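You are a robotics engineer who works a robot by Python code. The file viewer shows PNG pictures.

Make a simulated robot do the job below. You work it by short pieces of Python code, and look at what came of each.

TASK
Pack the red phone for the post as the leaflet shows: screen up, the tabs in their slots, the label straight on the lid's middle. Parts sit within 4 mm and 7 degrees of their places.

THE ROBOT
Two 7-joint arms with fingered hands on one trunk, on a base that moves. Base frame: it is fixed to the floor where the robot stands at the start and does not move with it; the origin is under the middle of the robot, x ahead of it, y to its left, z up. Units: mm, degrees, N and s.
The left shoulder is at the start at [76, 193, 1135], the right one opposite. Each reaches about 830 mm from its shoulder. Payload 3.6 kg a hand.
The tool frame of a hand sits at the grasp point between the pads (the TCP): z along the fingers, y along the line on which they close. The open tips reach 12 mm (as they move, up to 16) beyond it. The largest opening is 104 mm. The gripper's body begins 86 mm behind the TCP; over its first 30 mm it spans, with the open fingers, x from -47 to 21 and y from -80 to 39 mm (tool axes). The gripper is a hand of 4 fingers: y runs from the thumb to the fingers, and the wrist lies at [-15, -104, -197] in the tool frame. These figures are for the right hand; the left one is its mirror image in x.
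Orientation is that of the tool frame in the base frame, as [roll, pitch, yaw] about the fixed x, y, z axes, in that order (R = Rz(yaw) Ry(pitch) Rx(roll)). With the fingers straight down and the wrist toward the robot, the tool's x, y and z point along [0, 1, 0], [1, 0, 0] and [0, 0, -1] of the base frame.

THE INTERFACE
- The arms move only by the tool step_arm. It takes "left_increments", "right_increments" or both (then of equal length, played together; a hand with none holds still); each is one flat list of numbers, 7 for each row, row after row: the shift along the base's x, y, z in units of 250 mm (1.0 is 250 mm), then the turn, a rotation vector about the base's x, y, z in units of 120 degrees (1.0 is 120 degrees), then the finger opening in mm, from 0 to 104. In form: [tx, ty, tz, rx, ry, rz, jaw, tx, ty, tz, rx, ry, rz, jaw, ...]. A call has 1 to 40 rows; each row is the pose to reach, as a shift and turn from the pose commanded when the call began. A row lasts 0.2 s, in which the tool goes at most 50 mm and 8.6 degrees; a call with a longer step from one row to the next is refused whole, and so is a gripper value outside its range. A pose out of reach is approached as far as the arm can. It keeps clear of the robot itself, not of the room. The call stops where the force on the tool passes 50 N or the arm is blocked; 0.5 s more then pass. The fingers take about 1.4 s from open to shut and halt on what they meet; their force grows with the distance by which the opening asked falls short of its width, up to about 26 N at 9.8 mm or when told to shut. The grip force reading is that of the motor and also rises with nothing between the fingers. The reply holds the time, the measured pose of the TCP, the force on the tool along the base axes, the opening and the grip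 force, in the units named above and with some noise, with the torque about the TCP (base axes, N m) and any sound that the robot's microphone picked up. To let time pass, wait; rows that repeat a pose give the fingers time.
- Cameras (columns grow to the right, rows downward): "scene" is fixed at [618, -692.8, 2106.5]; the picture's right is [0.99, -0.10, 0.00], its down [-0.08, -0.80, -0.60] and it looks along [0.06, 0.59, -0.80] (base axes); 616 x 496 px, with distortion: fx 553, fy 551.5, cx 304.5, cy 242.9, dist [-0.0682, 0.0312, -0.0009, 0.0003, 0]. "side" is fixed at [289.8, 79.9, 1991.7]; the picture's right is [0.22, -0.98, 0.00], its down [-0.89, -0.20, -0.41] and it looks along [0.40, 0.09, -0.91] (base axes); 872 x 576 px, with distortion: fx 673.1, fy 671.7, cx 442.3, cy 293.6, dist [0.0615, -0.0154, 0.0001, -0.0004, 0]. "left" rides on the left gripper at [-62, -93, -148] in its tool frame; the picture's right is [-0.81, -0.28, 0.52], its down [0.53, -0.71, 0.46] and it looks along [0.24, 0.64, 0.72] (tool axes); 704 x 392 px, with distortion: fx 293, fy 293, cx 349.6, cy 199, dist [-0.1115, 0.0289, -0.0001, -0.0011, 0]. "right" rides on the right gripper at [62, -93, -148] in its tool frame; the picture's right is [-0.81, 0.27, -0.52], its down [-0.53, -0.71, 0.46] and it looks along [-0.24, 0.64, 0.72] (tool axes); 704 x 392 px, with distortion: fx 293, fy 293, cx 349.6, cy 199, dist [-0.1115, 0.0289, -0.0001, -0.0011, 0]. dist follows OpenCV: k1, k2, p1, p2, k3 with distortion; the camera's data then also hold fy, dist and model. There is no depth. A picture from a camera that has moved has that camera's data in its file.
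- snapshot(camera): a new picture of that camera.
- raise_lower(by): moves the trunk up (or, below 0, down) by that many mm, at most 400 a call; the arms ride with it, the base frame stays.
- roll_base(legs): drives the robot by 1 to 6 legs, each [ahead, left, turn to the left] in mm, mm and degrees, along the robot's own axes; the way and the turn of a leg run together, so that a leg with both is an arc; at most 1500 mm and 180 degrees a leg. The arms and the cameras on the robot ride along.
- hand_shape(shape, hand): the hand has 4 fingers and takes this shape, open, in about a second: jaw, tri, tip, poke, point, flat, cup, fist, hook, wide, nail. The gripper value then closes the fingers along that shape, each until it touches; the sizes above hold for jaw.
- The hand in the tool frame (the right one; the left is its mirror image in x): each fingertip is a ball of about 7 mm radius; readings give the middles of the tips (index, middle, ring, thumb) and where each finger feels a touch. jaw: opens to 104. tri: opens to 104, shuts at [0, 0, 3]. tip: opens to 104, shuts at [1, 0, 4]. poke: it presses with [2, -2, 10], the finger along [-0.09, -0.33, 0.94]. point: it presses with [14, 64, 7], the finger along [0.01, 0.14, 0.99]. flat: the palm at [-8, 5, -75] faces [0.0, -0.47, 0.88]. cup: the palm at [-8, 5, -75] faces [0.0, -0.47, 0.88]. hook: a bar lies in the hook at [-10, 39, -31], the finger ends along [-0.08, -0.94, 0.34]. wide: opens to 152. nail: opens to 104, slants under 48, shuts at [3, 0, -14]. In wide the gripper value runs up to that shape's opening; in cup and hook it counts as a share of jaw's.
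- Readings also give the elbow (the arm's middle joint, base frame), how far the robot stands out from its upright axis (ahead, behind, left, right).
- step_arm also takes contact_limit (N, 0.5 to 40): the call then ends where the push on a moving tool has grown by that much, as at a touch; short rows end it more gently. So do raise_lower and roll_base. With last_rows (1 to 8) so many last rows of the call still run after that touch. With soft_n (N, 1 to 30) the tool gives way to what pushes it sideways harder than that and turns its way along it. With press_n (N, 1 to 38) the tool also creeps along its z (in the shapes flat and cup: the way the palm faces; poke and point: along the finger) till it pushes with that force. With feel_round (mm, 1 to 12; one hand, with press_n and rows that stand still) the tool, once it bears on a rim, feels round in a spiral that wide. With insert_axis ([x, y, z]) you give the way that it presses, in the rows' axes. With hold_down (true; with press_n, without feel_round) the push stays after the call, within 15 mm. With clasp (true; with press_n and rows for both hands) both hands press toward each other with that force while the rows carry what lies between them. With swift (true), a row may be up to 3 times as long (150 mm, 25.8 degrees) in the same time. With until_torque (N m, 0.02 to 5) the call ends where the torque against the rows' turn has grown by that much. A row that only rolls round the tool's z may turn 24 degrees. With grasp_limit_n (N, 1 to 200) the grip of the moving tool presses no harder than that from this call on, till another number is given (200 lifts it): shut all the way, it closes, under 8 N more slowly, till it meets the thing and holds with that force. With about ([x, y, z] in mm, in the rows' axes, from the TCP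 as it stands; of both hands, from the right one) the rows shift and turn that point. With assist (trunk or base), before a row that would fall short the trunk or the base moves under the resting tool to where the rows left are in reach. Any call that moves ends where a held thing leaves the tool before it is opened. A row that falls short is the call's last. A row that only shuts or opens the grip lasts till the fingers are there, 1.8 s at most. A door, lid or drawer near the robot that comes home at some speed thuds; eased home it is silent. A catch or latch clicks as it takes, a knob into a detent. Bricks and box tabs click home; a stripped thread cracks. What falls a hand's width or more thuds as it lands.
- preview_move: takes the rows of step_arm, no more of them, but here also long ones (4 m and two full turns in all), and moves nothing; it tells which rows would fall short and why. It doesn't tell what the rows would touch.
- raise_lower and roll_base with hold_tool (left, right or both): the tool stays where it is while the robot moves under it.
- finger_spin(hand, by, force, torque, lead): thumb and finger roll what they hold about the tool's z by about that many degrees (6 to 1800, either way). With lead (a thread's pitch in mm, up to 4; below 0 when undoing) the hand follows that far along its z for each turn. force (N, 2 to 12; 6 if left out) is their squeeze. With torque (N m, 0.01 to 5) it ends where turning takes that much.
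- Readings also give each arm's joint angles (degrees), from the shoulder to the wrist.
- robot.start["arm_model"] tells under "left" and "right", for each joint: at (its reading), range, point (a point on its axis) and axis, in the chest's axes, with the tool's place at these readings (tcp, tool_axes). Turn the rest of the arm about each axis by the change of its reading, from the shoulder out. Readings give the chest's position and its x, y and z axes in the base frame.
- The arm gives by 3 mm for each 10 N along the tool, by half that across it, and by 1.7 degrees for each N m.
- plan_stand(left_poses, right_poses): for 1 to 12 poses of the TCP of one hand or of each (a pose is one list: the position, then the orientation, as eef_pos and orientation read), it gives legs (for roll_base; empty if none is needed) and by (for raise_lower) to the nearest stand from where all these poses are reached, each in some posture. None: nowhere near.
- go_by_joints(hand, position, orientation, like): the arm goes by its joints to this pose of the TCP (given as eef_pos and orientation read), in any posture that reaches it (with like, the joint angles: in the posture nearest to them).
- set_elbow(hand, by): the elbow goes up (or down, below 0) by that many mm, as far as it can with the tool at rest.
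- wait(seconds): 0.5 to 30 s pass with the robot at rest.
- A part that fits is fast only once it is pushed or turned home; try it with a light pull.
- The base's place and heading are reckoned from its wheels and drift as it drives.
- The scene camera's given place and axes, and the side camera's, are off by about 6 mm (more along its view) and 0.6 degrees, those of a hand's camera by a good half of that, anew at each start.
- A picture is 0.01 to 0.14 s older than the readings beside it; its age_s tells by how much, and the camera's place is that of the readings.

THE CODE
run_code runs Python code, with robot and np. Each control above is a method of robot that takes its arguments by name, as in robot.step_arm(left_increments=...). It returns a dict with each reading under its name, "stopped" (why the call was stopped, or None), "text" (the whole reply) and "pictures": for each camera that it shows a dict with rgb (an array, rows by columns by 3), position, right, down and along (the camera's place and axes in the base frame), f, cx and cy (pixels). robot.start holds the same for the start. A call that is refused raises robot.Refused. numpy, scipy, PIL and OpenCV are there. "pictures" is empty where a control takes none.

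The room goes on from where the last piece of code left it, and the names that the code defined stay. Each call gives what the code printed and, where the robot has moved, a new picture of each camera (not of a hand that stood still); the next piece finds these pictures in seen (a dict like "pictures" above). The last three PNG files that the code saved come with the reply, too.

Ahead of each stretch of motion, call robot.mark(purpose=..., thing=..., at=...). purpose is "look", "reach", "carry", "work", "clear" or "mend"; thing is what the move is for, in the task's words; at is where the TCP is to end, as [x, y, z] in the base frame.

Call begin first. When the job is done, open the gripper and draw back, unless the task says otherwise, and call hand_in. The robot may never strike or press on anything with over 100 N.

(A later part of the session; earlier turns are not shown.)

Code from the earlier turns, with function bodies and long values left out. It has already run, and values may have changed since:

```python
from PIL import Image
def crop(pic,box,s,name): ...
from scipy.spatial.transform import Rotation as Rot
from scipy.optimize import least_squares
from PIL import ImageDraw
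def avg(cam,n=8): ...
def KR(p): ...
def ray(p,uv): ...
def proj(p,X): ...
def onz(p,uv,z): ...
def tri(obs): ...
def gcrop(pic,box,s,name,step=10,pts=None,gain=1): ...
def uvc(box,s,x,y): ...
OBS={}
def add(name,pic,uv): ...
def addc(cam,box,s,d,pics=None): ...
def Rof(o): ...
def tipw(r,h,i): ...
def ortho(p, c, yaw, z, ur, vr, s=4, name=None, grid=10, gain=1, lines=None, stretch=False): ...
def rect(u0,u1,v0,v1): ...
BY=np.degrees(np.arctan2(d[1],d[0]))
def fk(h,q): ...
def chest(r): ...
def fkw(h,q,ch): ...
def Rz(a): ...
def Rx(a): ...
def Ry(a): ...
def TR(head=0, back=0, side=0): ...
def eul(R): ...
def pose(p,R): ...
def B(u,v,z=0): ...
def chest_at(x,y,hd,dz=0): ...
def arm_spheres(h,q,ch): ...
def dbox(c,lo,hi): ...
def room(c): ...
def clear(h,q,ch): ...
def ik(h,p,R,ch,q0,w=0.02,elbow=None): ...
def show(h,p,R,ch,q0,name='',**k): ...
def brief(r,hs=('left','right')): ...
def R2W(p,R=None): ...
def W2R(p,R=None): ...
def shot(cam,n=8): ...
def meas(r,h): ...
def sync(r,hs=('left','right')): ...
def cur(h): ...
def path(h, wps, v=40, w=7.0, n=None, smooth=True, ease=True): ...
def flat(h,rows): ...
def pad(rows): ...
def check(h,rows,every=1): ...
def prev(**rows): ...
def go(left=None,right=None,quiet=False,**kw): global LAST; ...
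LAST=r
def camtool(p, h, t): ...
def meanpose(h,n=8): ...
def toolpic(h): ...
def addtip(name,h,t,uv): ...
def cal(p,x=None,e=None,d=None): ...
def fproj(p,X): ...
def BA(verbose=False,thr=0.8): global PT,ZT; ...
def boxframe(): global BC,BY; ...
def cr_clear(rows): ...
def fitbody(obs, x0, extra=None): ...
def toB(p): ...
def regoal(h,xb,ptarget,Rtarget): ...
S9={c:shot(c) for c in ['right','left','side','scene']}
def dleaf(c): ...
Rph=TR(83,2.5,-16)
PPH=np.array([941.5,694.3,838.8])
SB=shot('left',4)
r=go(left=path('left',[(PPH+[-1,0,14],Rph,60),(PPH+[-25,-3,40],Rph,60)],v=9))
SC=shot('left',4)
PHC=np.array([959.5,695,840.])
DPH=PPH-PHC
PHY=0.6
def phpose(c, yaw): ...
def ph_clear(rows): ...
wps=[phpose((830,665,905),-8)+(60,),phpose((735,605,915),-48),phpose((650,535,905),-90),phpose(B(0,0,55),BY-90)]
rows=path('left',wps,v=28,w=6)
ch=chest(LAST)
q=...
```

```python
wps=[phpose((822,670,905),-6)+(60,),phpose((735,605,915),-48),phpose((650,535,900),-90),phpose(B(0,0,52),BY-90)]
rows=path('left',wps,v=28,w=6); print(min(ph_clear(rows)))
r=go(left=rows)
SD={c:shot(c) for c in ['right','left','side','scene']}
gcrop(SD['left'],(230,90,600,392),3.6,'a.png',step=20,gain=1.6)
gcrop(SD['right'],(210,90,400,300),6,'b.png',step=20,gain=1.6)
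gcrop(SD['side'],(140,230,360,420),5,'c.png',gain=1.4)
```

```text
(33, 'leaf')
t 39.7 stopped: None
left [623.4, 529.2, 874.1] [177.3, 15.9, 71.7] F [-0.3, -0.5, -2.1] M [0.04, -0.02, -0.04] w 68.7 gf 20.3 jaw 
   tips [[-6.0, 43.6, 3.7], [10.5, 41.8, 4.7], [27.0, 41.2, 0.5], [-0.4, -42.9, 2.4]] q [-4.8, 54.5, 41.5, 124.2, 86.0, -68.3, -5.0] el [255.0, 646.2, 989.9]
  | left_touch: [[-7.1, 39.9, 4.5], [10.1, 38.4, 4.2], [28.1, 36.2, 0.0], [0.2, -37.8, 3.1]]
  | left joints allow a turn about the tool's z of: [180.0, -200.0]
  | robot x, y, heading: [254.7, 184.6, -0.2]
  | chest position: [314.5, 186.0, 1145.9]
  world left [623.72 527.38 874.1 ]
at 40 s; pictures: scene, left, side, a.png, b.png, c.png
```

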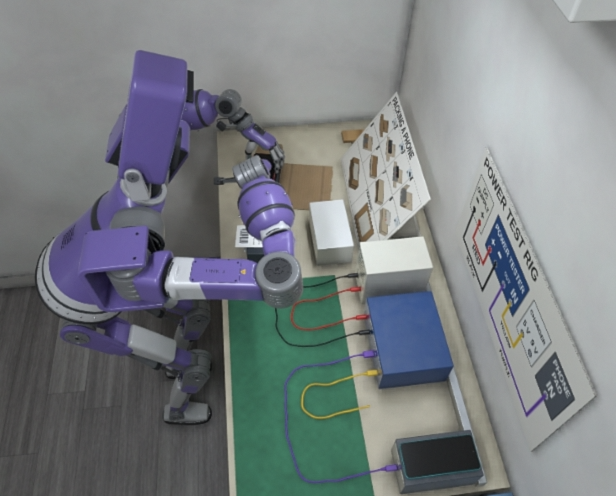

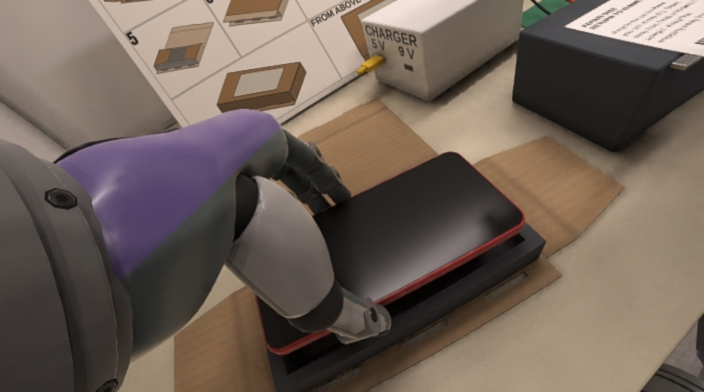

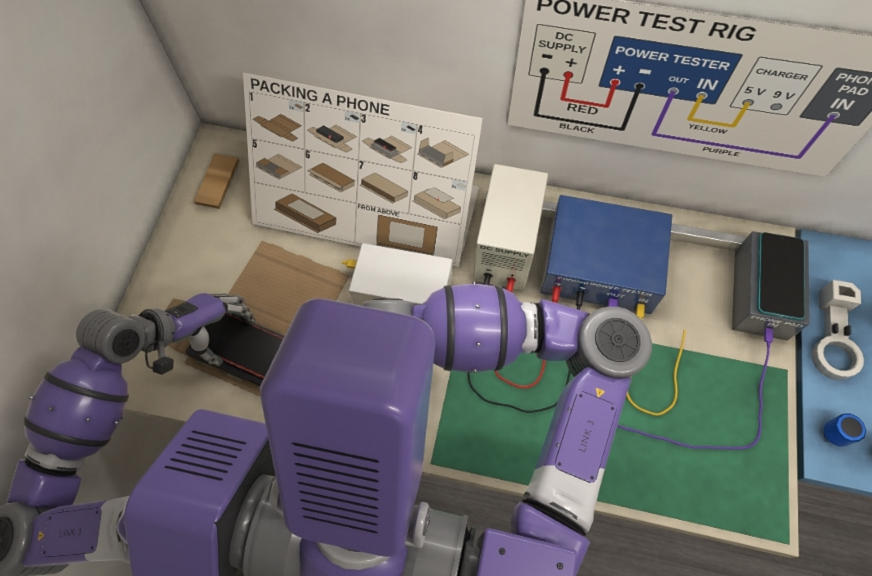

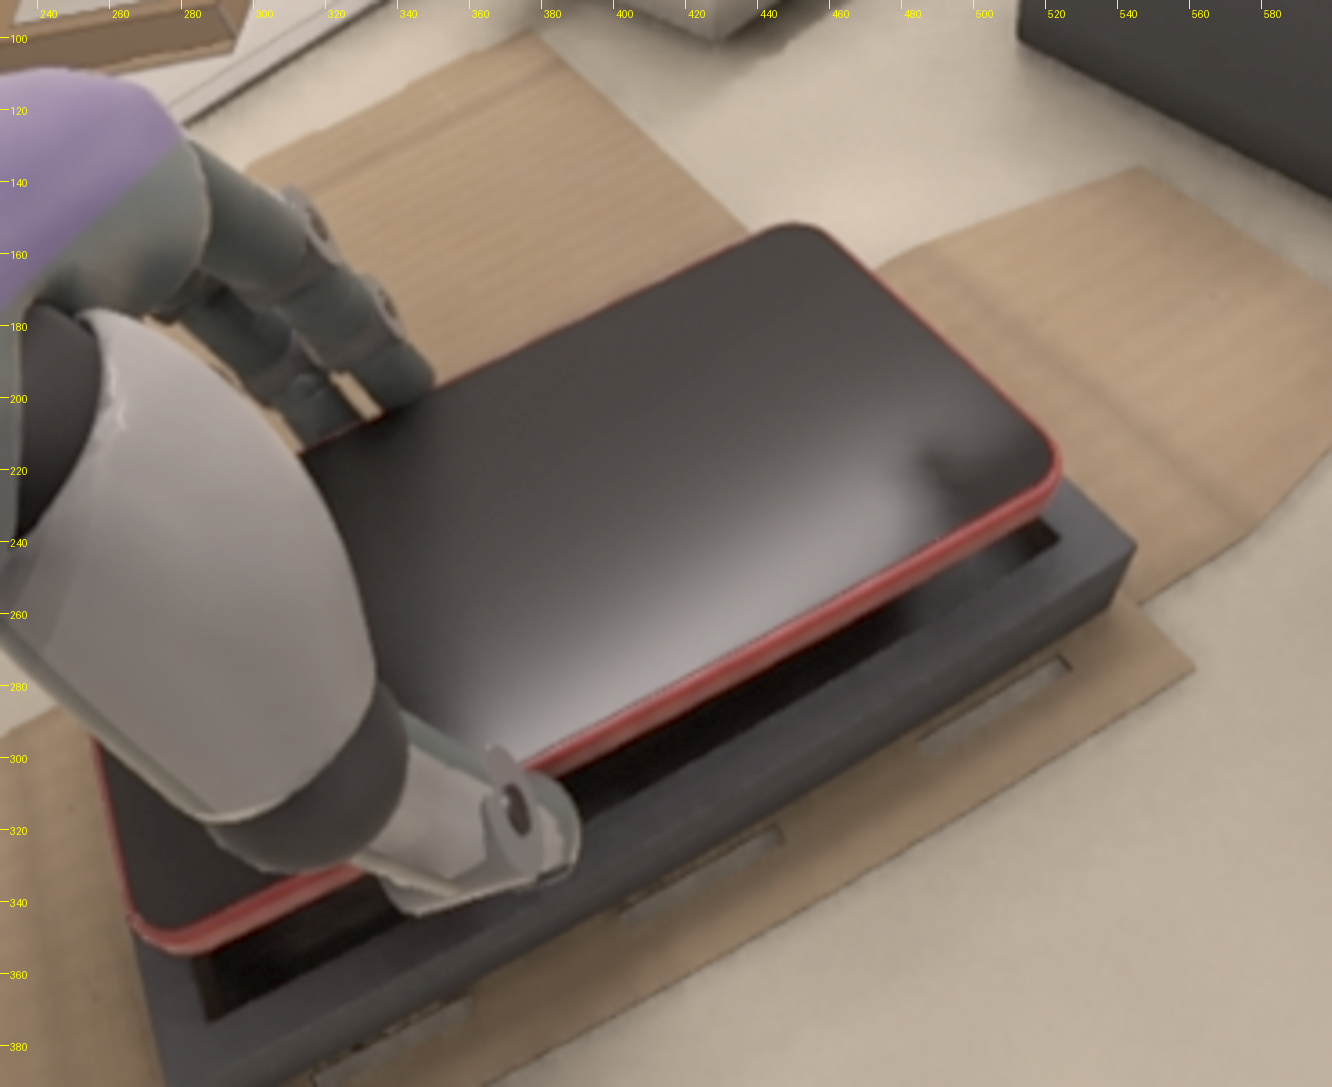

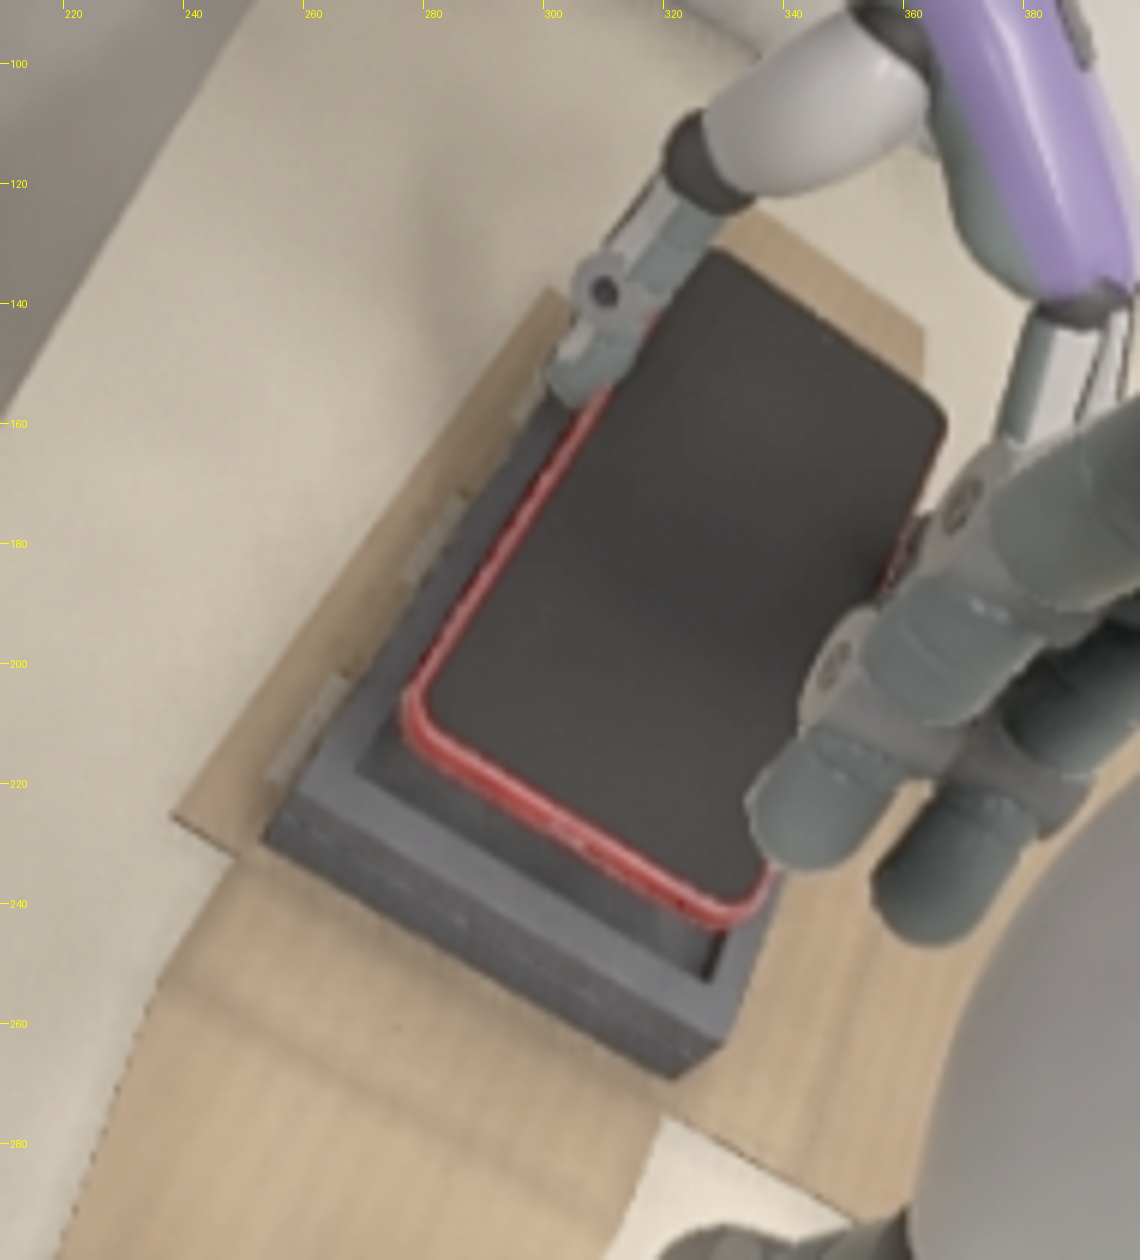

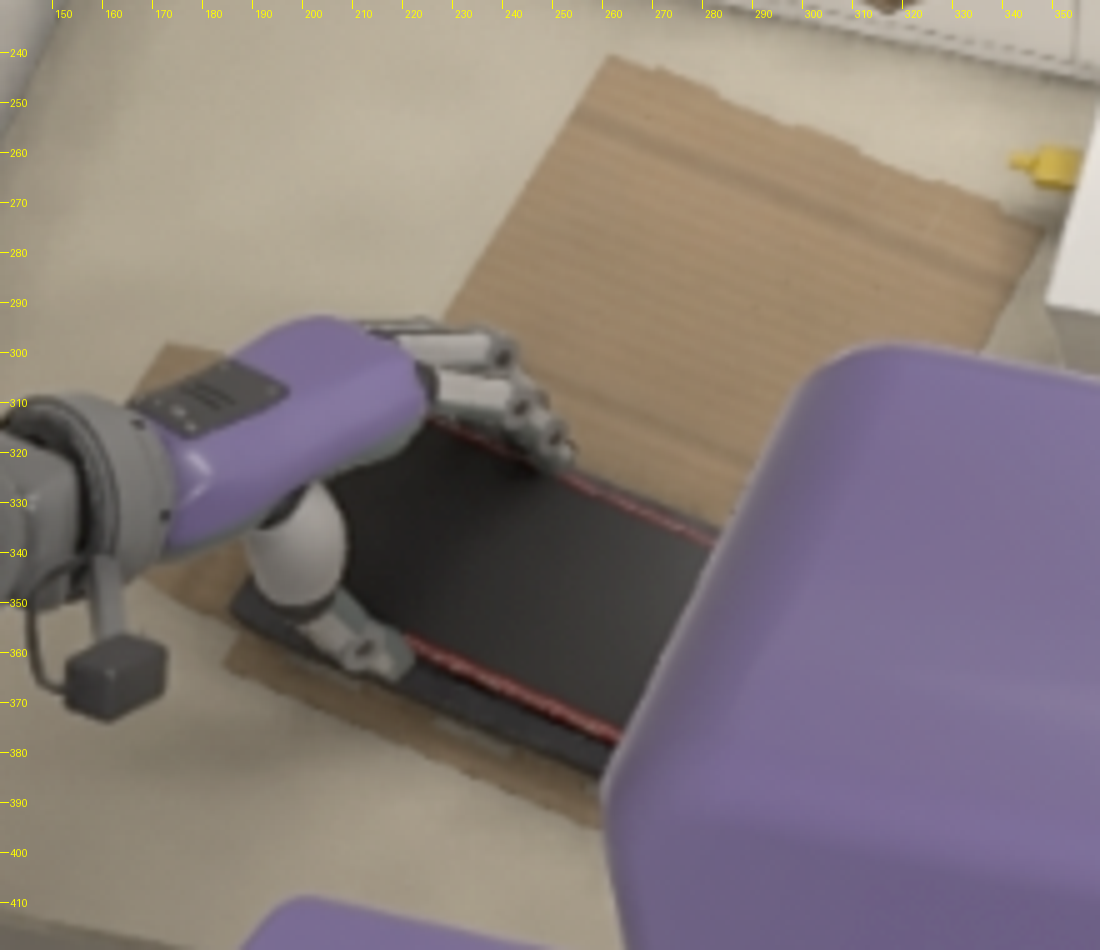

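```python
bL=(230,90,600,392); bR=(210,90,400,300)
addc('left',bL,3.6,{'box_nr':(1196,668),'inRn':(1139,604),'flapR_f':(1140,166),'box_fr':(533,31),'c2_nr':(1137,545),'p2_nr':(1061,538),'p2_nl':(207,1023)},SD)
addc('right',bR,6,{'box_nr':(170,817),'inRn':(234,857),'inR':(663,1115),'box_nl':(549,286),'flapL_f':(924,330),'c2_nr':(298,790),'c2_fr':(722,1044),'p2_nr':(354,770),'p2_fr':(711,982)},SD)
addc('right',(150,30,520,392),3.4,{'p2_nl':(571,374),'p2_fr':(606,758),'p2_fl':(713,476),'p2_nr':(405,638),'c2_nr':(374,649),'c2_fr':(612,793)},S9)
BA(); boxframe()
for k in ['c2_nr','p2_nr','p2_nl']: print(k,toB(PT[k]))
zc=np.mean([PT[k][2] for k in ['c2_nr','p2_nr','p2_nl']])
for k in ['p2_fr','p2_fl','c2_fr']: print(k,toB(onz(cal(OBS[k][-1][0]),OBS[k][-1][1],zc)))
def fitedges(eobs,x0,dims,dsig=0.5):
    # eobs: (pic, axis, sign, uv): a point on the body's edge axis=sign*dims[axis], in its top plane
    def res(x):
        R=Rot.from_euler('xyz',x[3:6],degrees=True).as_matrix(); r=[]
        for p,ax,sg,uv in eobs:
            q=cal(p); d=R.T@ray(q,uv); o=R.T@(q['position']-x[:3]); t=-o[2]/d[2]; X=o+t*d
            r.append((X[ax]-sg*x[6+ax])/0.4)
        return np.r_[r,(x[6:8]-dims)/dsig]
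    s=least_squares(res,np.r_[x0,dims]); print('fit',s.x,'res',(s.fun*.4).round(1)); return s.x
E=[]
for ax,sg,l in [(0,1,[(460,378),(600,307),(750,236)]),(1,-1,[(860,262),(950,348),(1030,428)]),(0,-1,[(560,749),(800,617),(1010,498),(250,901)]),(1,1,[(103,760),(126,860)])]:
    E+=[(SD['left'],ax,sg,uvc(bL,3.6,*a)) for a in l]
for ax,sg,l in [(0,-1,[(612,398),(520,543),(434,678)]),(1,-1,[(470,745),(580,818),(700,897)]),(0,1,[(938,447),(882,575)]),(1,1,[(760,276),(900,376)])]:
    E+=[(SD['right'],ax,sg,uvc(bR,6,*a)) for a in l]
XP=fitedges(E,np.r_[B(0,0,50),0,0,BY],np.array([36,78.7]))
print(toB(XP[:3]),XP[5]-BY)
for i in range(4): print(toB(R2W(tipw(LAST,'left',i))))
```

```text
{'side': array([-0.05,  1.78,  2.53, -0.53, -0.17,  0.15]), 'scene': array([ 1.34, -2.13,  1.59,  0.01, -0.25, -0.01]), 'left': array([ 0.4 ,  2.61,  7.57,  0.34, -0.34, -0.11]), 'right': array([ 2.36, -5.15,  4.54, -0.09,  0.12, -0.02])} {0: array([0., 0., 0.]), 1: array([ 0.39, -1.36, -0.05])} ZT 820.8048269945111
[[ 0.64  0.49  0.33  0.07 -0.05  0.02]
 [ 0.56 -0.8  -0.64 -0.07 -0.04 -0.09]
 [ 0.03  0.33  0.48  0.01  0.01 -0.01]
 [ 0.37  0.76  0.66  0.04  0.04  0.08]
 [ 0.06 -0.64  0.4   0.05 -0.    0.05]
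 [-1.3   0.63 -0.25  0.01  0.01 -0.07]
 [ 0.15 -0.33  0.09 -0.03 -0.03 -0.01]
 [ 0.06 -0.52 -0.17 -0.02 -0.   -0.02]
 [-0.49 -0.88 -0.47 -0.05  0.01  0.  ]
 [-0.03  0.09 -0.07 -0.01  0.04  0.03]]
white_nl [748.  347.6 901.1] [('si', 0.1, 0.2), ('sc', -0.1, -0.1), ('le', -1.2, 0.2), ('ri', 0.1, -0.1), ('le', -0.1, -0.1), ('ri', 0.3, 0.7)]
white_fl [846.  349.9 902.1] [('si', 0.3, -0.1), ('sc', 0.2, -0.2), ('le', -0.5, 1.1), ('ri', -0.1, 0.1), ('le', 0.2, -0.2), ('ri', 0.1, 0.1)]
leaf_bl [879.5 593.8 824.9] [('le', 0.1, 0.3), ('ri', -0.4, 0.1), ('si', 0.3, -0.9), ('le', 0.0, 0.0)]
tab_nl [477.  770.7 818.9] [('ri', 0.6, -0.1), ('si', -0.1, -0.1), ('ri', -1.4, 0.3)]
[622.82 510.3  820.98] -11.035958847018048
c2_nr [-47.04 -91.36  23.9 ]
p2_nr [-39.84 -81.69  24.83]
p2_nl [-41.07  84.54  23.89]
p2_fr [ 40.09 -80.02  24.21]
p2_fl [38.79 83.39 24.21]
c2_fr [ 46.68 -91.04  24.21]
fit [620.97 509.34 872.63   3.    -1.09 -11.21  36.22  79.34] res [-0.5  0.3  0.  -0.7 -0.2  0.5 -1.2 -0.5 -0.1 -0.8 -0.1 -0.3  1.1  0.9  0.6  1.1  0.1 -1.   0.5 -0.3  0.7 -0.1  0.2  0.5]
[-1.64 -1.3  51.83] -0.175668663672786
[40.52  5.4  53.36]
[40.77 21.07 47.8 ]
[42.14 38.05 47.28]
[-44.65  21.    49.16]
at 40 s; pictures: none, as the robot has not moved
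```

```python
Rt=Rz(BY+0.43)@Rx(4.5)
p1,R1=regoal('left',XP,B(-0.55,1.5,41),Rt); print(toB(p1),eul(R1))
r=go(left=path('left',[(p1,R1,60)],v=4,ease=False),contact_limit=3)
SE={c:shot(c) for c in ['right','left']}
def drawbody(pic,box,s,name,bodies,gain=1.6):
    gcrop(pic,box,s,name,step=20,gain=gain); im=Image.open(name); d=ImageDraw.Draw(im); q=cal(pic)
    for c,R,L,col in bodies:
        L=np.array(L,float); pts=np.vstack([np.linspace(L[i],L[i+1],12) for i in range(len(L)-1)])
        uv=(fproj(q,pts@R.T+c)+.5-np.array(box[:2]))*s; d.line([tuple(a) for a in uv],fill=col)
    im.save(name)
def rect3(a,b,z=0): return [(-a,-b,z),(a,-b,z),(a,b,z),(-a,b,z),(-a,-b,z)]
bod=[(B(-0.55,1.5,41),Rt,rect3(36,79),'cyan'),(B(-.55,1.5,24.2),Rz(BY+.43),rect3(40,83),'yellow')]
drawbody(SE['left'],bL,3.6,'a.png',bod); drawbody(SE['right'],bR,6,'b.png',bod)
```

```text
[ 0.44 20.73 41.41] [178.81966577651306, 14.644729227329004, 72.35221497996976]
t 40.8 stopped: None
left [626.3, 532.3, 863.7] [178.7, 14.6, 72.4] F [-0.5, -0.5, -1.9] M [0.05, 0.03, -0.04] w 68.3 gf 20.2 jaw 
   tips [[-6.0, 43.6, 3.7], [10.5, 41.8, 4.7], [26.7, 40.0, 0.3], [-0.4, -42.9, 2.4]] q [-6.0, 56.3, 40.2, 123.7, 84.4, -66.5, -4.1] el [256.9, 647.3, 991.3]
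  | left_touch: [[-6.3, 38.7, 3.8], [10.0, 38.1, 3.7], [26.1, 35.8, 0.1], [-0.3, -38.2, 2.8]]
  | left joints allow a turn about the tool's z of: [180.0, -150.0]
  | robot x, y, heading: [254.7, 184.6, -0.2]
  | chest position: [314.9, 186.3, 1143.2]
  world left [626.99 530.61 863.7 ]
at 41 s; pictures: scene, left, side, a.png, b.png
```

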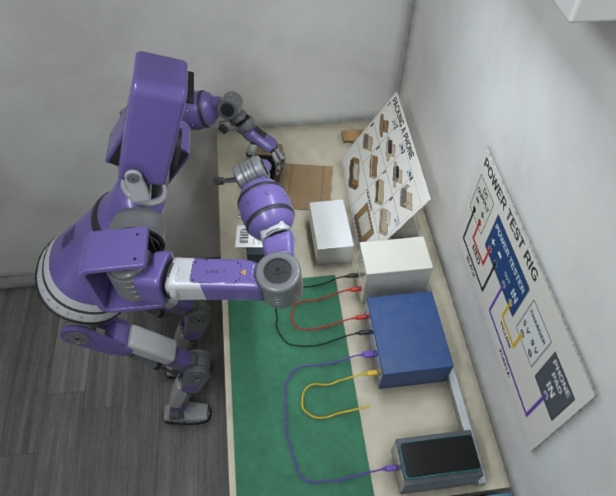

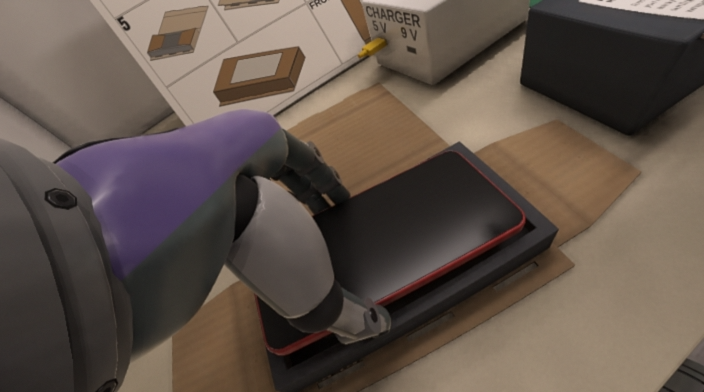

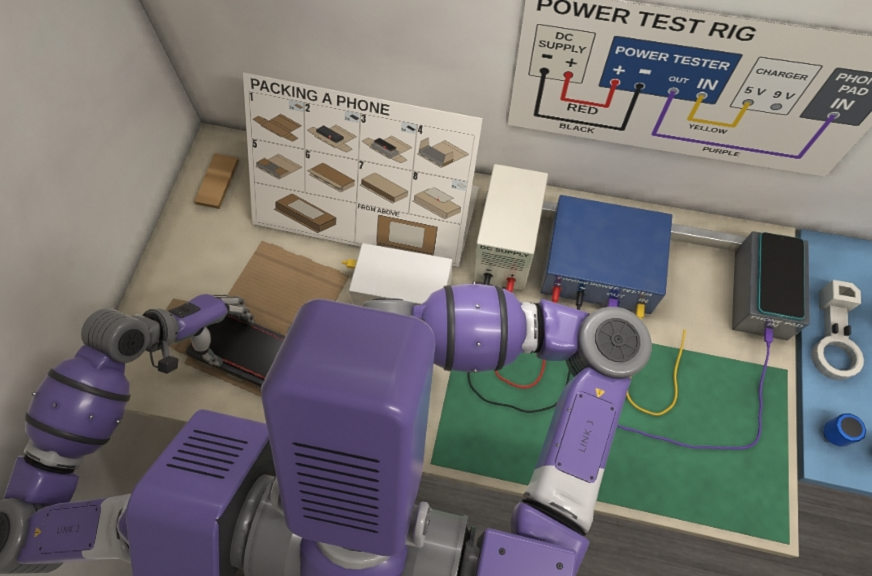

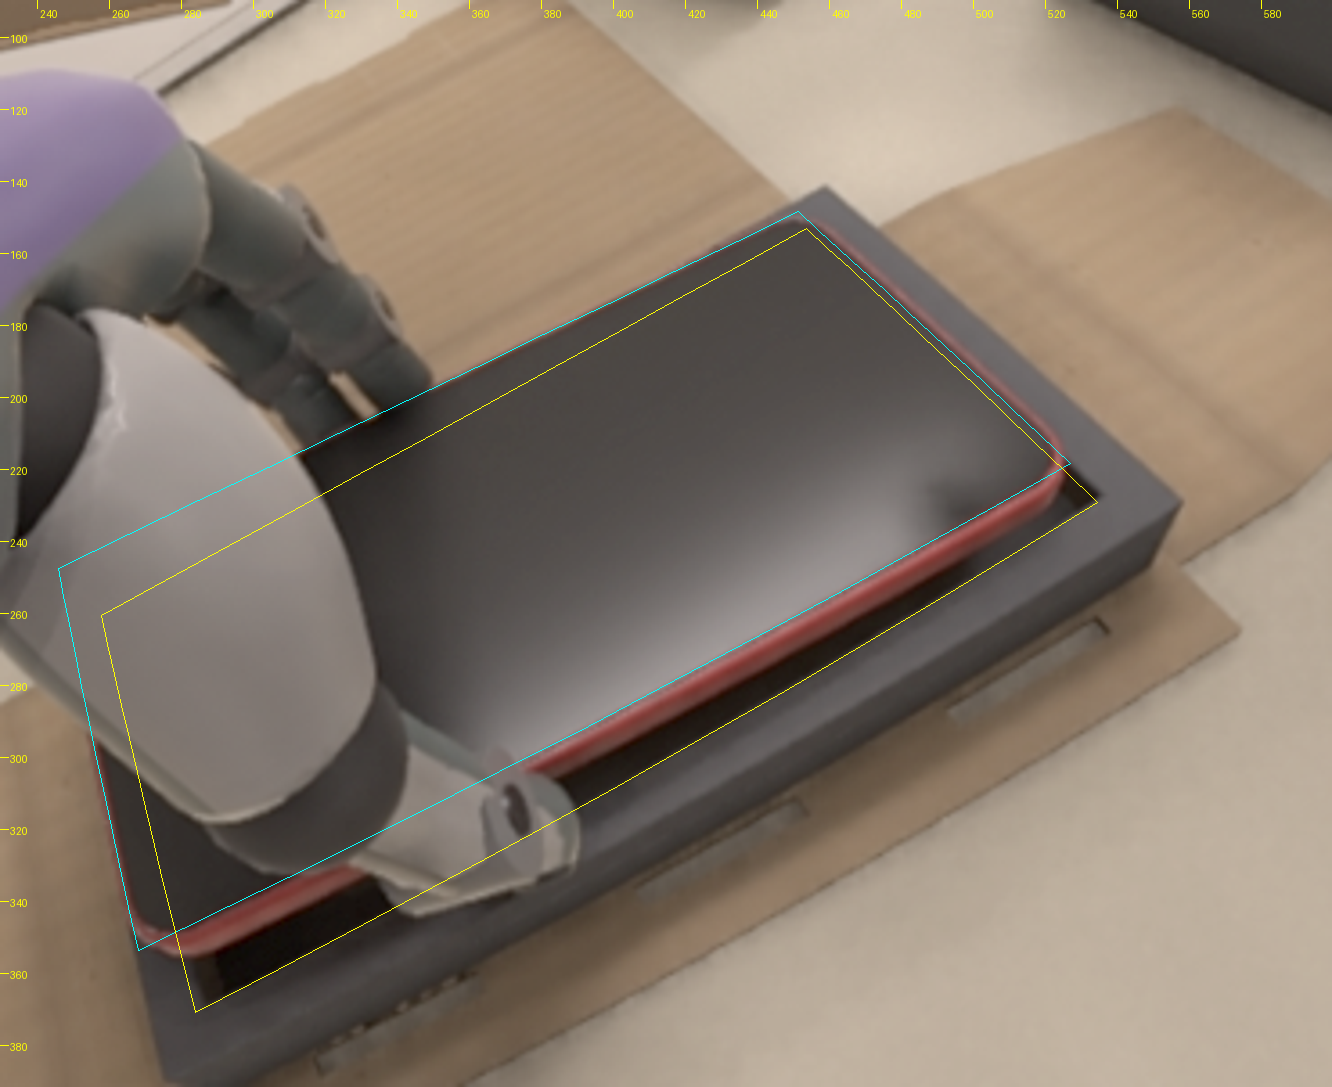

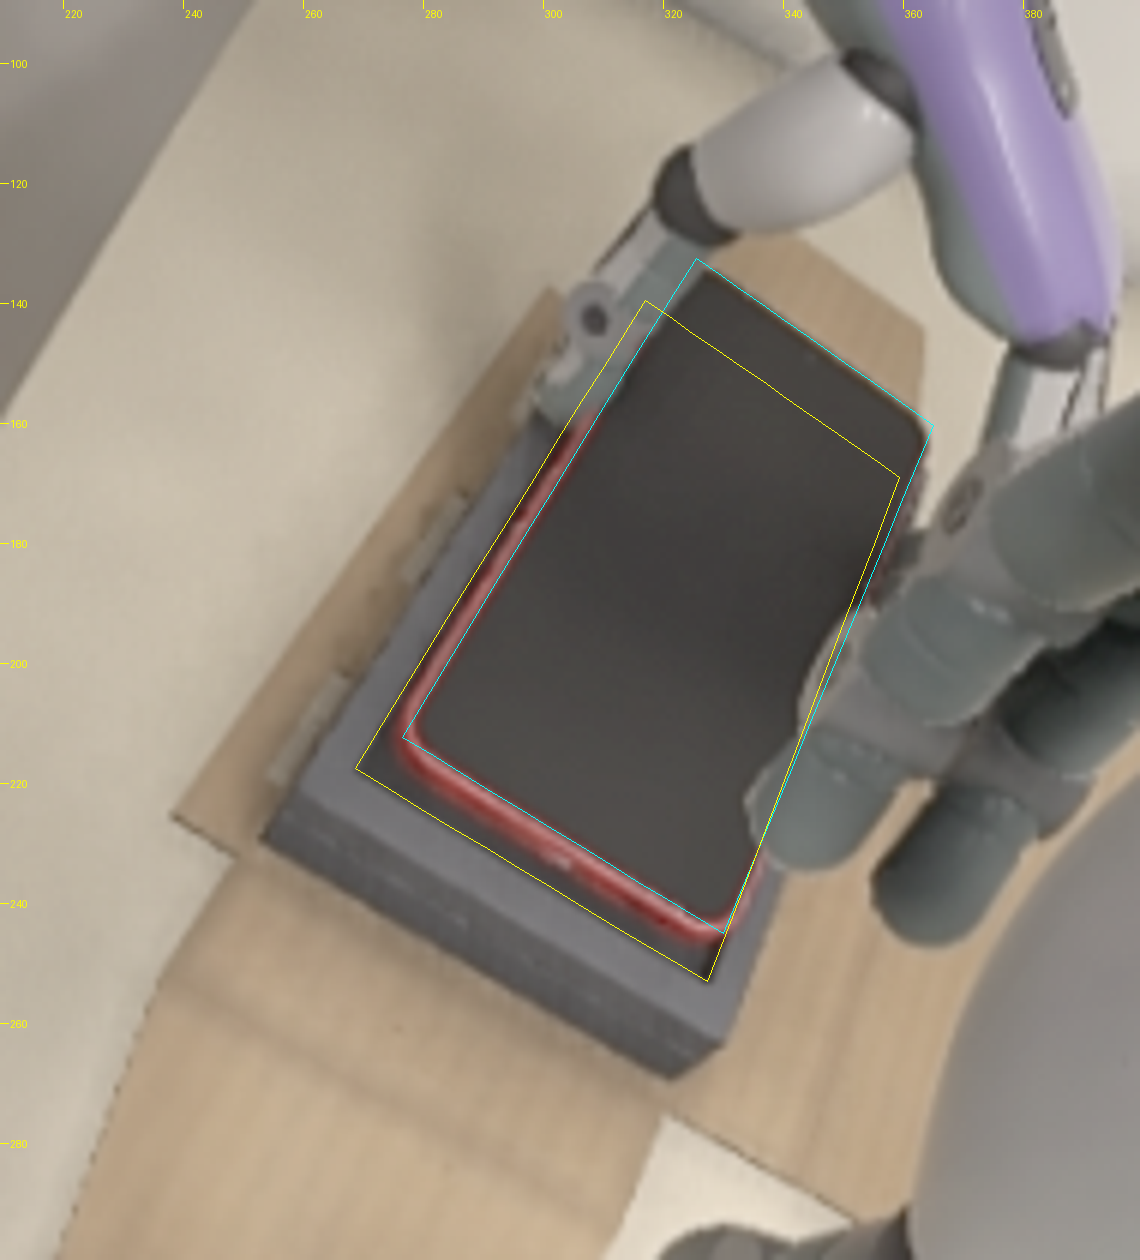

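```python
rows=[(p1+[0,0,-d],R1,60.) for d in (1.5,3,4.5,6,7.5,9)]
r=go(left=rows,contact_limit=1.8)
print(toB(meas(r,'left')[0]),[toB(R2W(tipw(r,'left',i))).round(1) for i in range(4)])
SF={c:shot(c,4) for c in ['right','left']}
bod=[(B(-.55,1.5,24.2),Rz(BY+.43),rect3(40,83),'yellow')]
drawbody(SF['left'],bL,3.2,'a.png',bod); drawbody(SF['right'],bR,5,'b.png',bod)
```

```text
t 42.1 stopped: stopped in row 4 (left hand): the force on the tool changed by as much as was asked; the commanded pose now lies on the row's line, as far along as the tool got
left [625.6, 532.4, 860.7] [178.6, 14.6, 72.3] F [-1.5, 0.0, -1.6] M [0.01, 0.02, 0.02] w 68.0 gf 19.9 jaw 
   tips [[-6.4, 42.9, 3.7], [10.5, 41.8, 4.7], [26.7, 40.0, 0.3], [-0.4, -42.9, 2.4]] q [-6.0, 56.1, 39.9, 123.7, 84.2, -66.2, -4.3] el [255.0, 645.6, 993.3]
  | left_touch: [[-5.9, 39.0, 4.2], [9.8, 36.6, 4.0], [27.2, 36.2, 0.3], [0.4, -39.3, 3.1]]
  | left joints allow a turn about the tool's z of: [180.0, -150.0]
  | robot x, y, heading: [254.7, 184.6, -0.2]
  | chest position: [314.8, 186.3, 1143.2]
  | stopped in row 4 (left hand): the force on the tool changed by as much as was asked; the commanded pose now lies on the row's line, as far along as the tool got
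  world left [626.29 530.71 860.7 ]
[-0.5 20.7 39.9] [array([41.4,  8.9, 38.9]), array([42.2, 25. , 33.7]), array([42.3, 41.9, 33.8]), array([-43.2,  24.5,  36.7])]
at 42 s; pictures: scene, side, a.png, b.png
```

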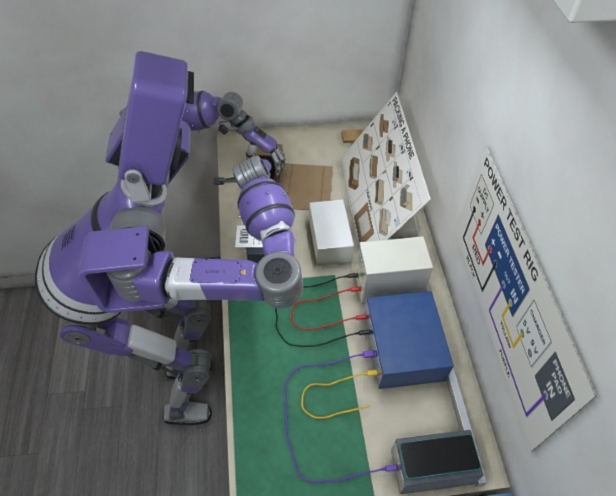

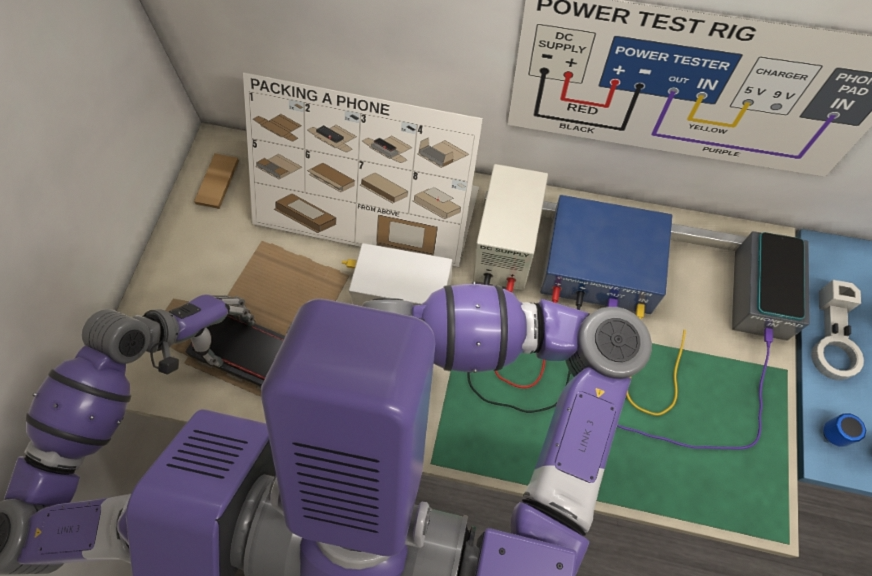

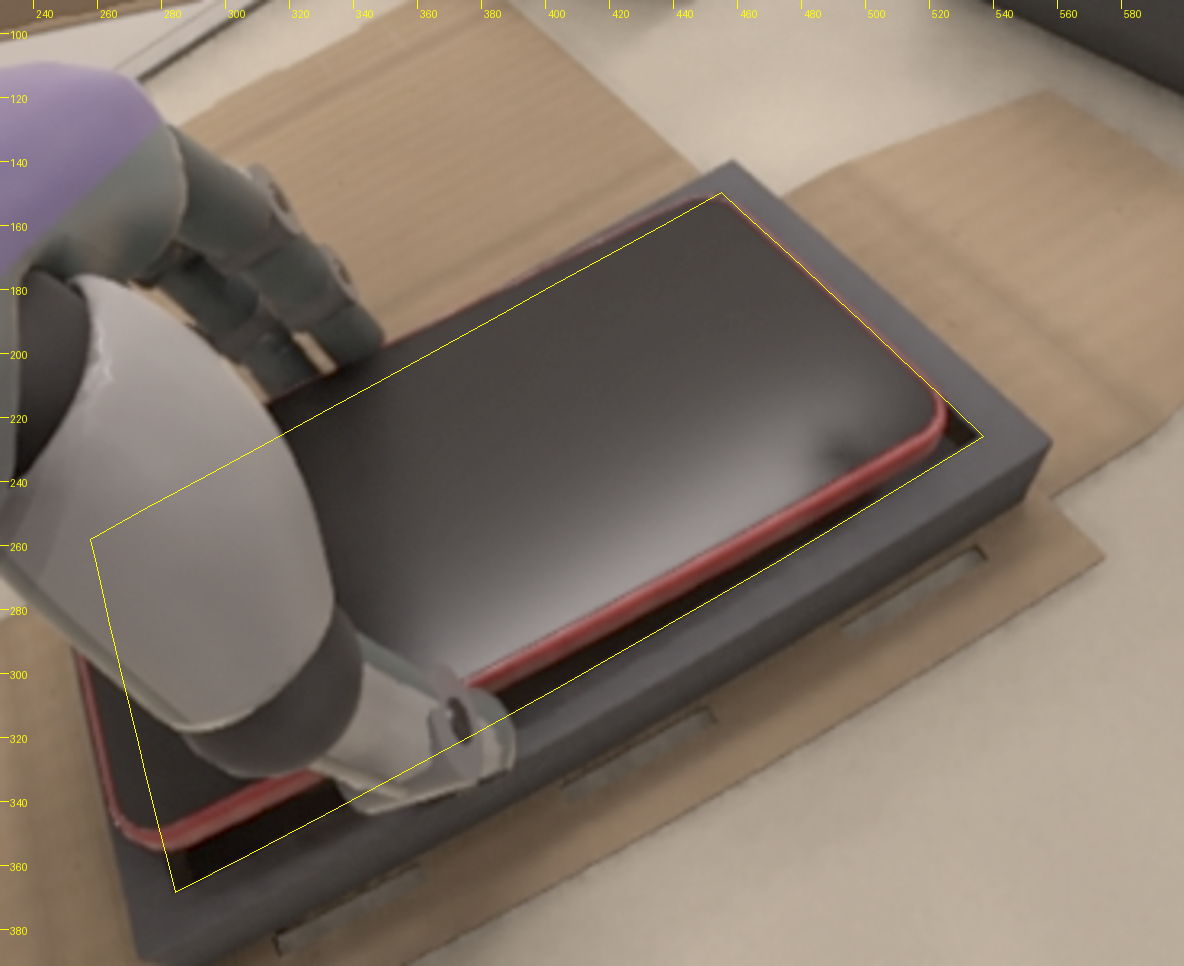

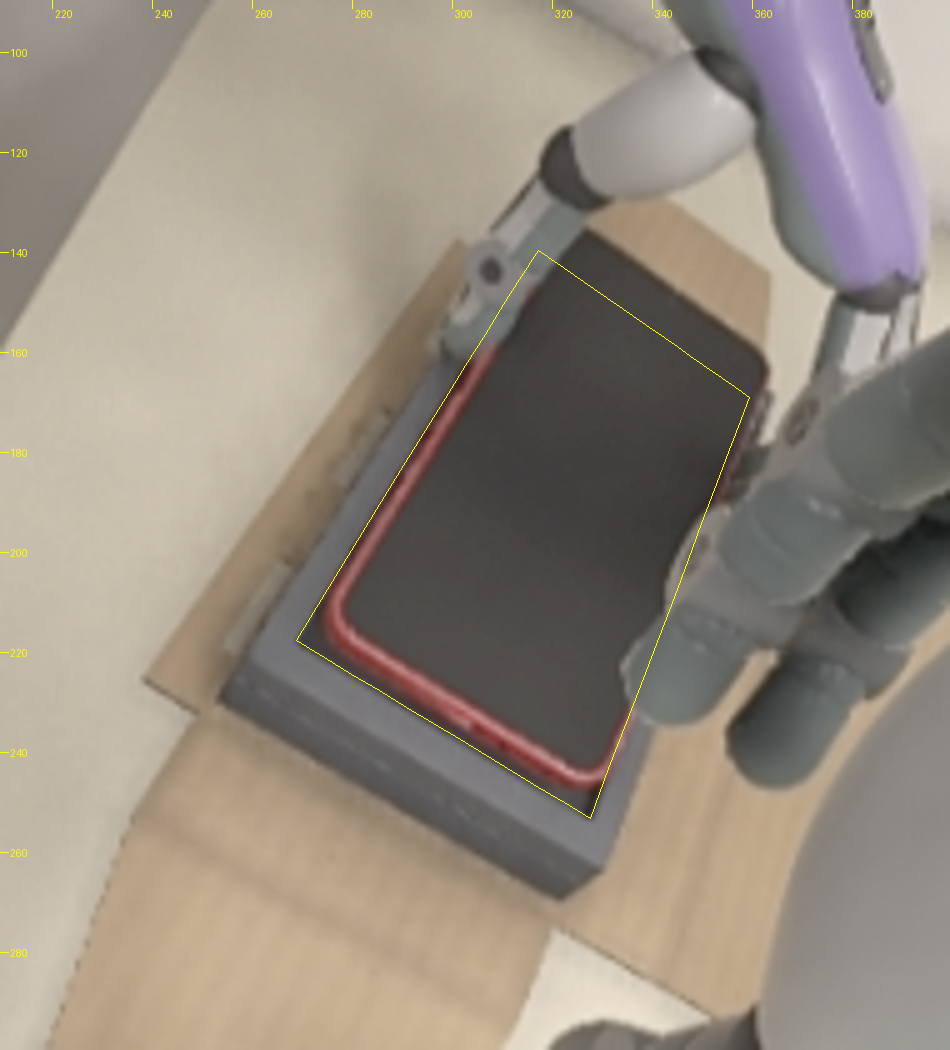

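```python
p=p1+[0,0,-1.2]
rows=[(p,R1,j) for j in (63.,66.,69.,72.,76.,82.)]+[(p+[0,0,4],R1,84.)]
r=go(left=rows)
SG={c:shot(c,4) for c in ['right','left']}
drawbody(SG['left'],bL,3.2,'a.png',bod); drawbody(SG['right'],bR,5,'b.png',bod)
```

```text
t 44.0 stopped: None
left [627.5, 531.4, 865.6] [178.6, 14.6, 72.3] F [0.1, -0.3, 1.2] M [0.01, 0.02, -0.01] w 83.0 gf 0.1 jaw 
   tips [[-6.3, 48.8, 4.4], [10.7, 49.3, 4.2], [26.4, 50.3, -0.5], [0.2, -49.4, 2.1]] q [-5.7, 56.6, 40.2, 123.7, 84.6, -66.6, -3.7] el [260.2, 651.3, 994.4]
  | left joints allow a turn about the tool's z of: [180.0, -150.0]
  | robot x, y, heading: [254.7, 184.6, -0.2]
  | chest position: [314.8, 186.2, 1143.2]
  world left [628.19 529.71 865.6 ]
at 44 s; pictures: scene, left, side, a.png, b.png
```

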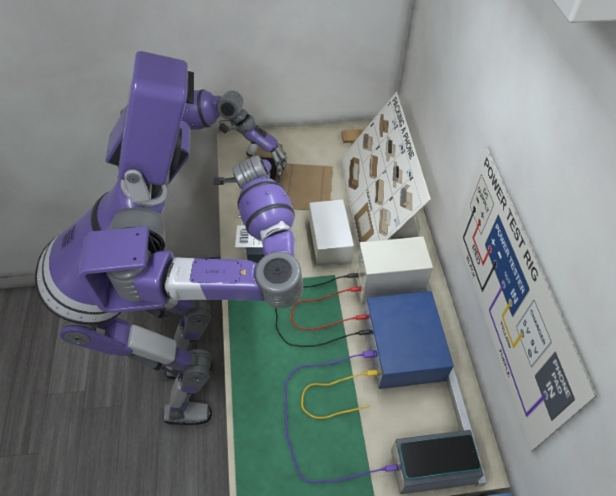

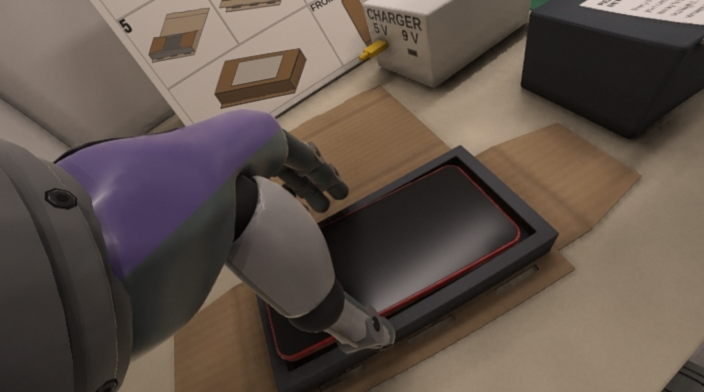

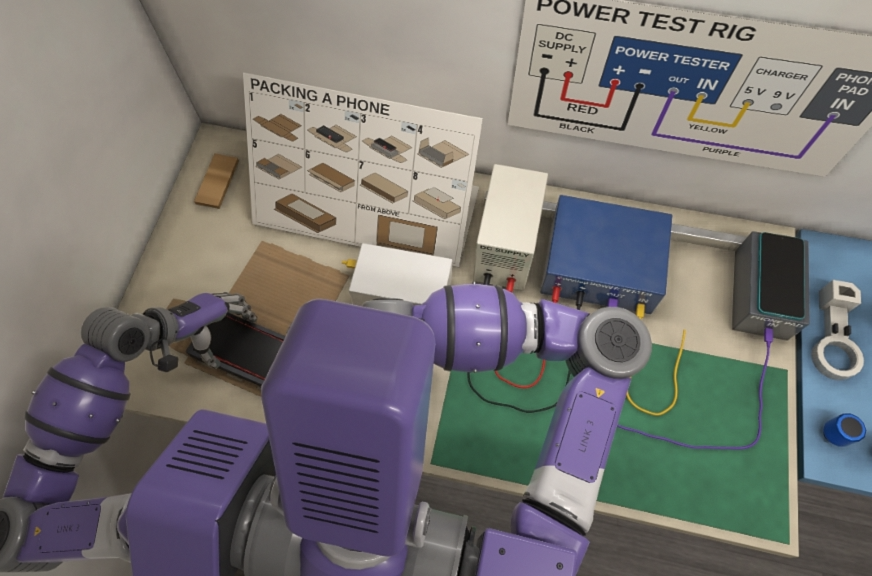

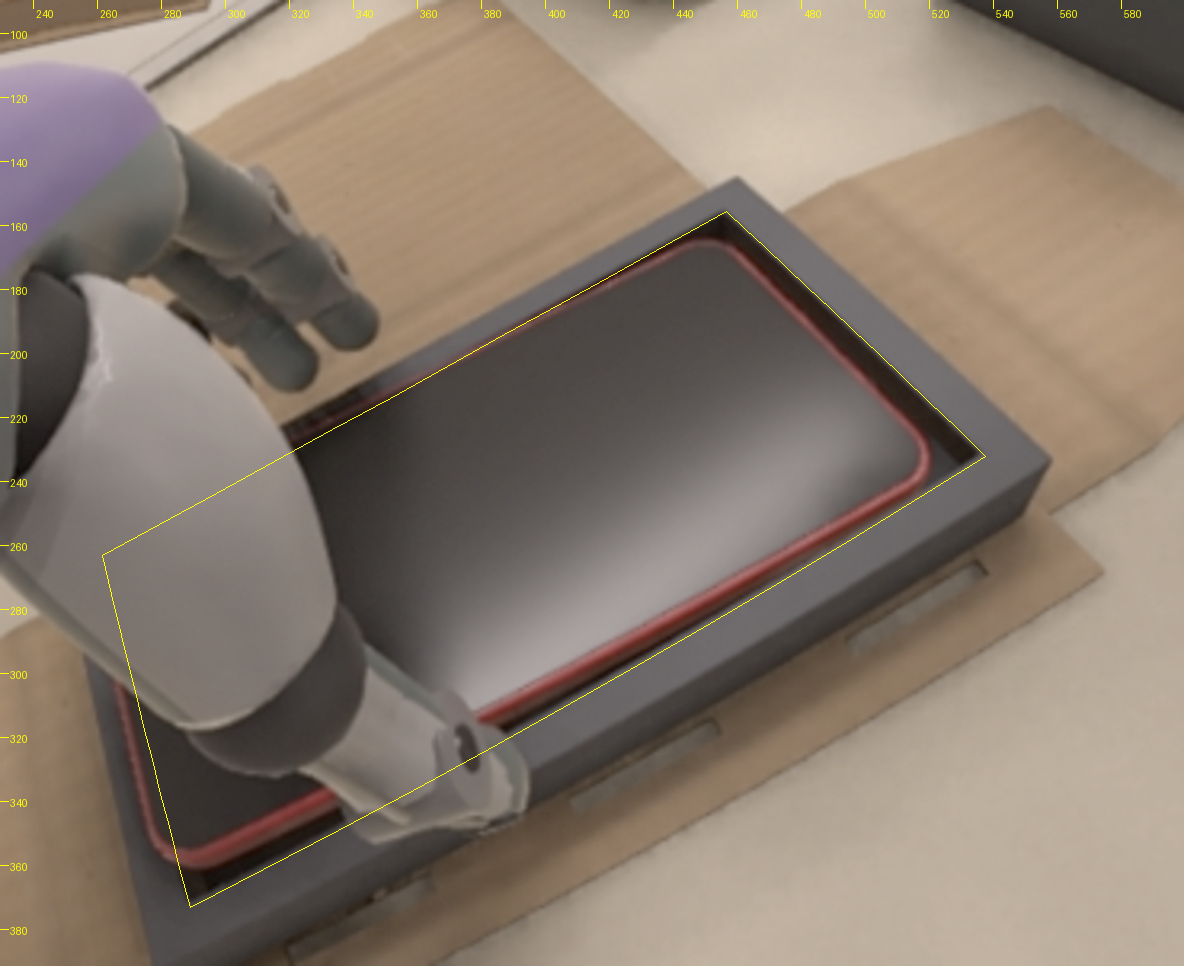

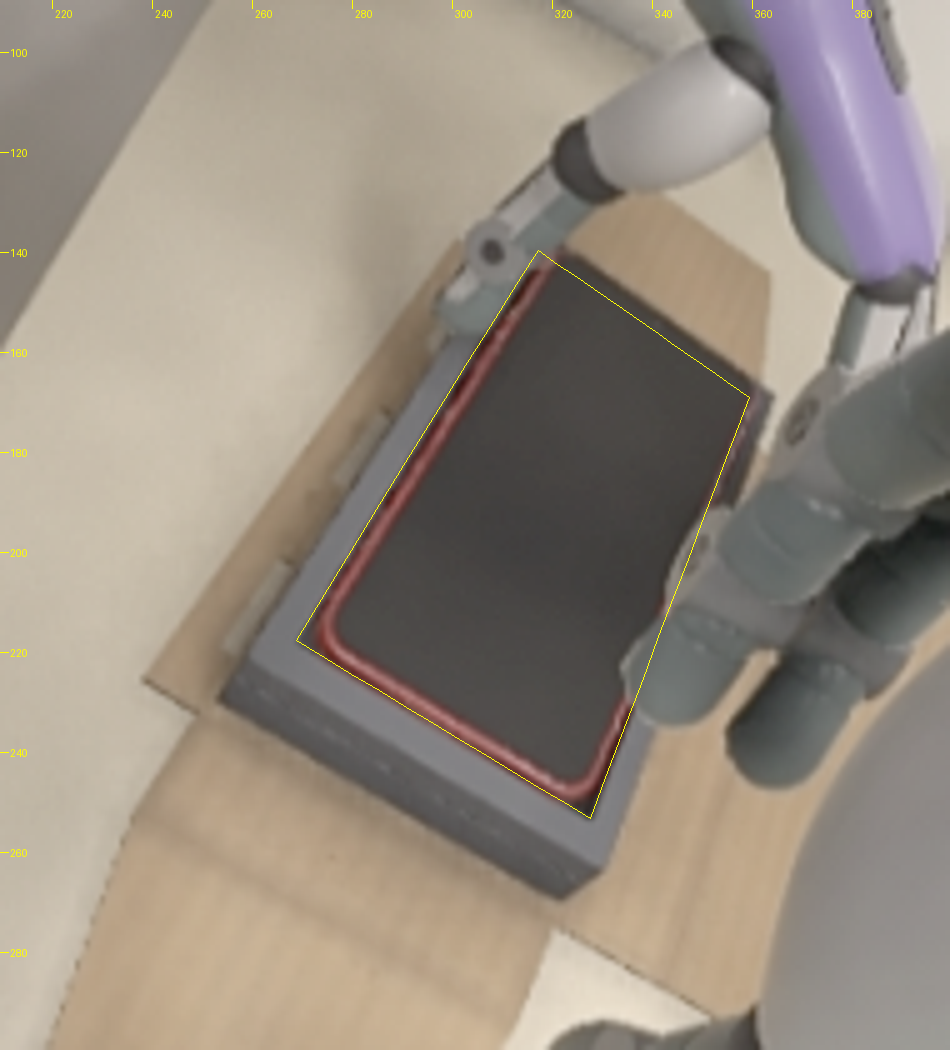

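```python
SG={c:shot(c,10) for c in ['right','left','side']}
gcrop(SG['left'],(245,280,375,392),9,'a.png',step=10,gain=2)
gcrop(SG['right'],(290,120,380,210),12,'b.png',step=10,gain=2)
gcrop(SG['side'],(175,290,290,400),9,'c.png',step=10,gain=1.8)
E=[]
for ax,sg,l in [(0,1,[(420,385),(560,306),(680,248)]),(1,-1,[(750,272),(830,350),(905,428)]),(0,-1,[(490,711),(700,592),(890,485),(260,824)]),(1,1,[(125,690),(153,815)])]:
    E+=[(SG['left'],ax,sg,uvc(bL,3.2,*a)) for a in l]
for ax,sg,l in [(0,-1,[(548,280),(442,447),(346,600)]),(1,-1,[(360,657),(450,718),(550,780)]),(1,1,[(600,277),(700,351)])]:
    E+=[(SG['right'],ax,sg,uvc(bR,5,*a)) for a in l]
XP=fitedges(E,np.r_[B(0,0,30),0,0,BY],np.array([36,79]))
print(toB(XP[:3]),XP[5]-BY)
R=Rot.from_euler('xyz',XP[3:6],degrees=True).as_matrix()
for a in (-37.5,37.5):
    for b in (-80.5,80.5): print(a,b,toB(XP[:3]+R@np.array([a,b,-9])))
```

```text
fit [625.92 514.32 845.97   2.34   0.86 -11.12  37.01  80.18] res [-0.9  1.1  0.2 -0.1 -0.2  0.4 -0.8  0.2  0.1 -0.2  0.1  0.1  0.5  0.1 -0.2  0.4 -0.5 -0.3  0.4 -0.2  0.8  0.9]
[ 2.27  4.53 25.16] -0.08294494951793929
-37.5 -80.5 [-35.53 -75.48  13.45]
-37.5 80.5 [-35.2   85.39  20.02]
37.5 -80.5 [ 39.46 -75.59  12.32]
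37.5 80.5 [39.8  85.28 18.89]
at 44 s; pictures: a.png, b.png, c.png
```

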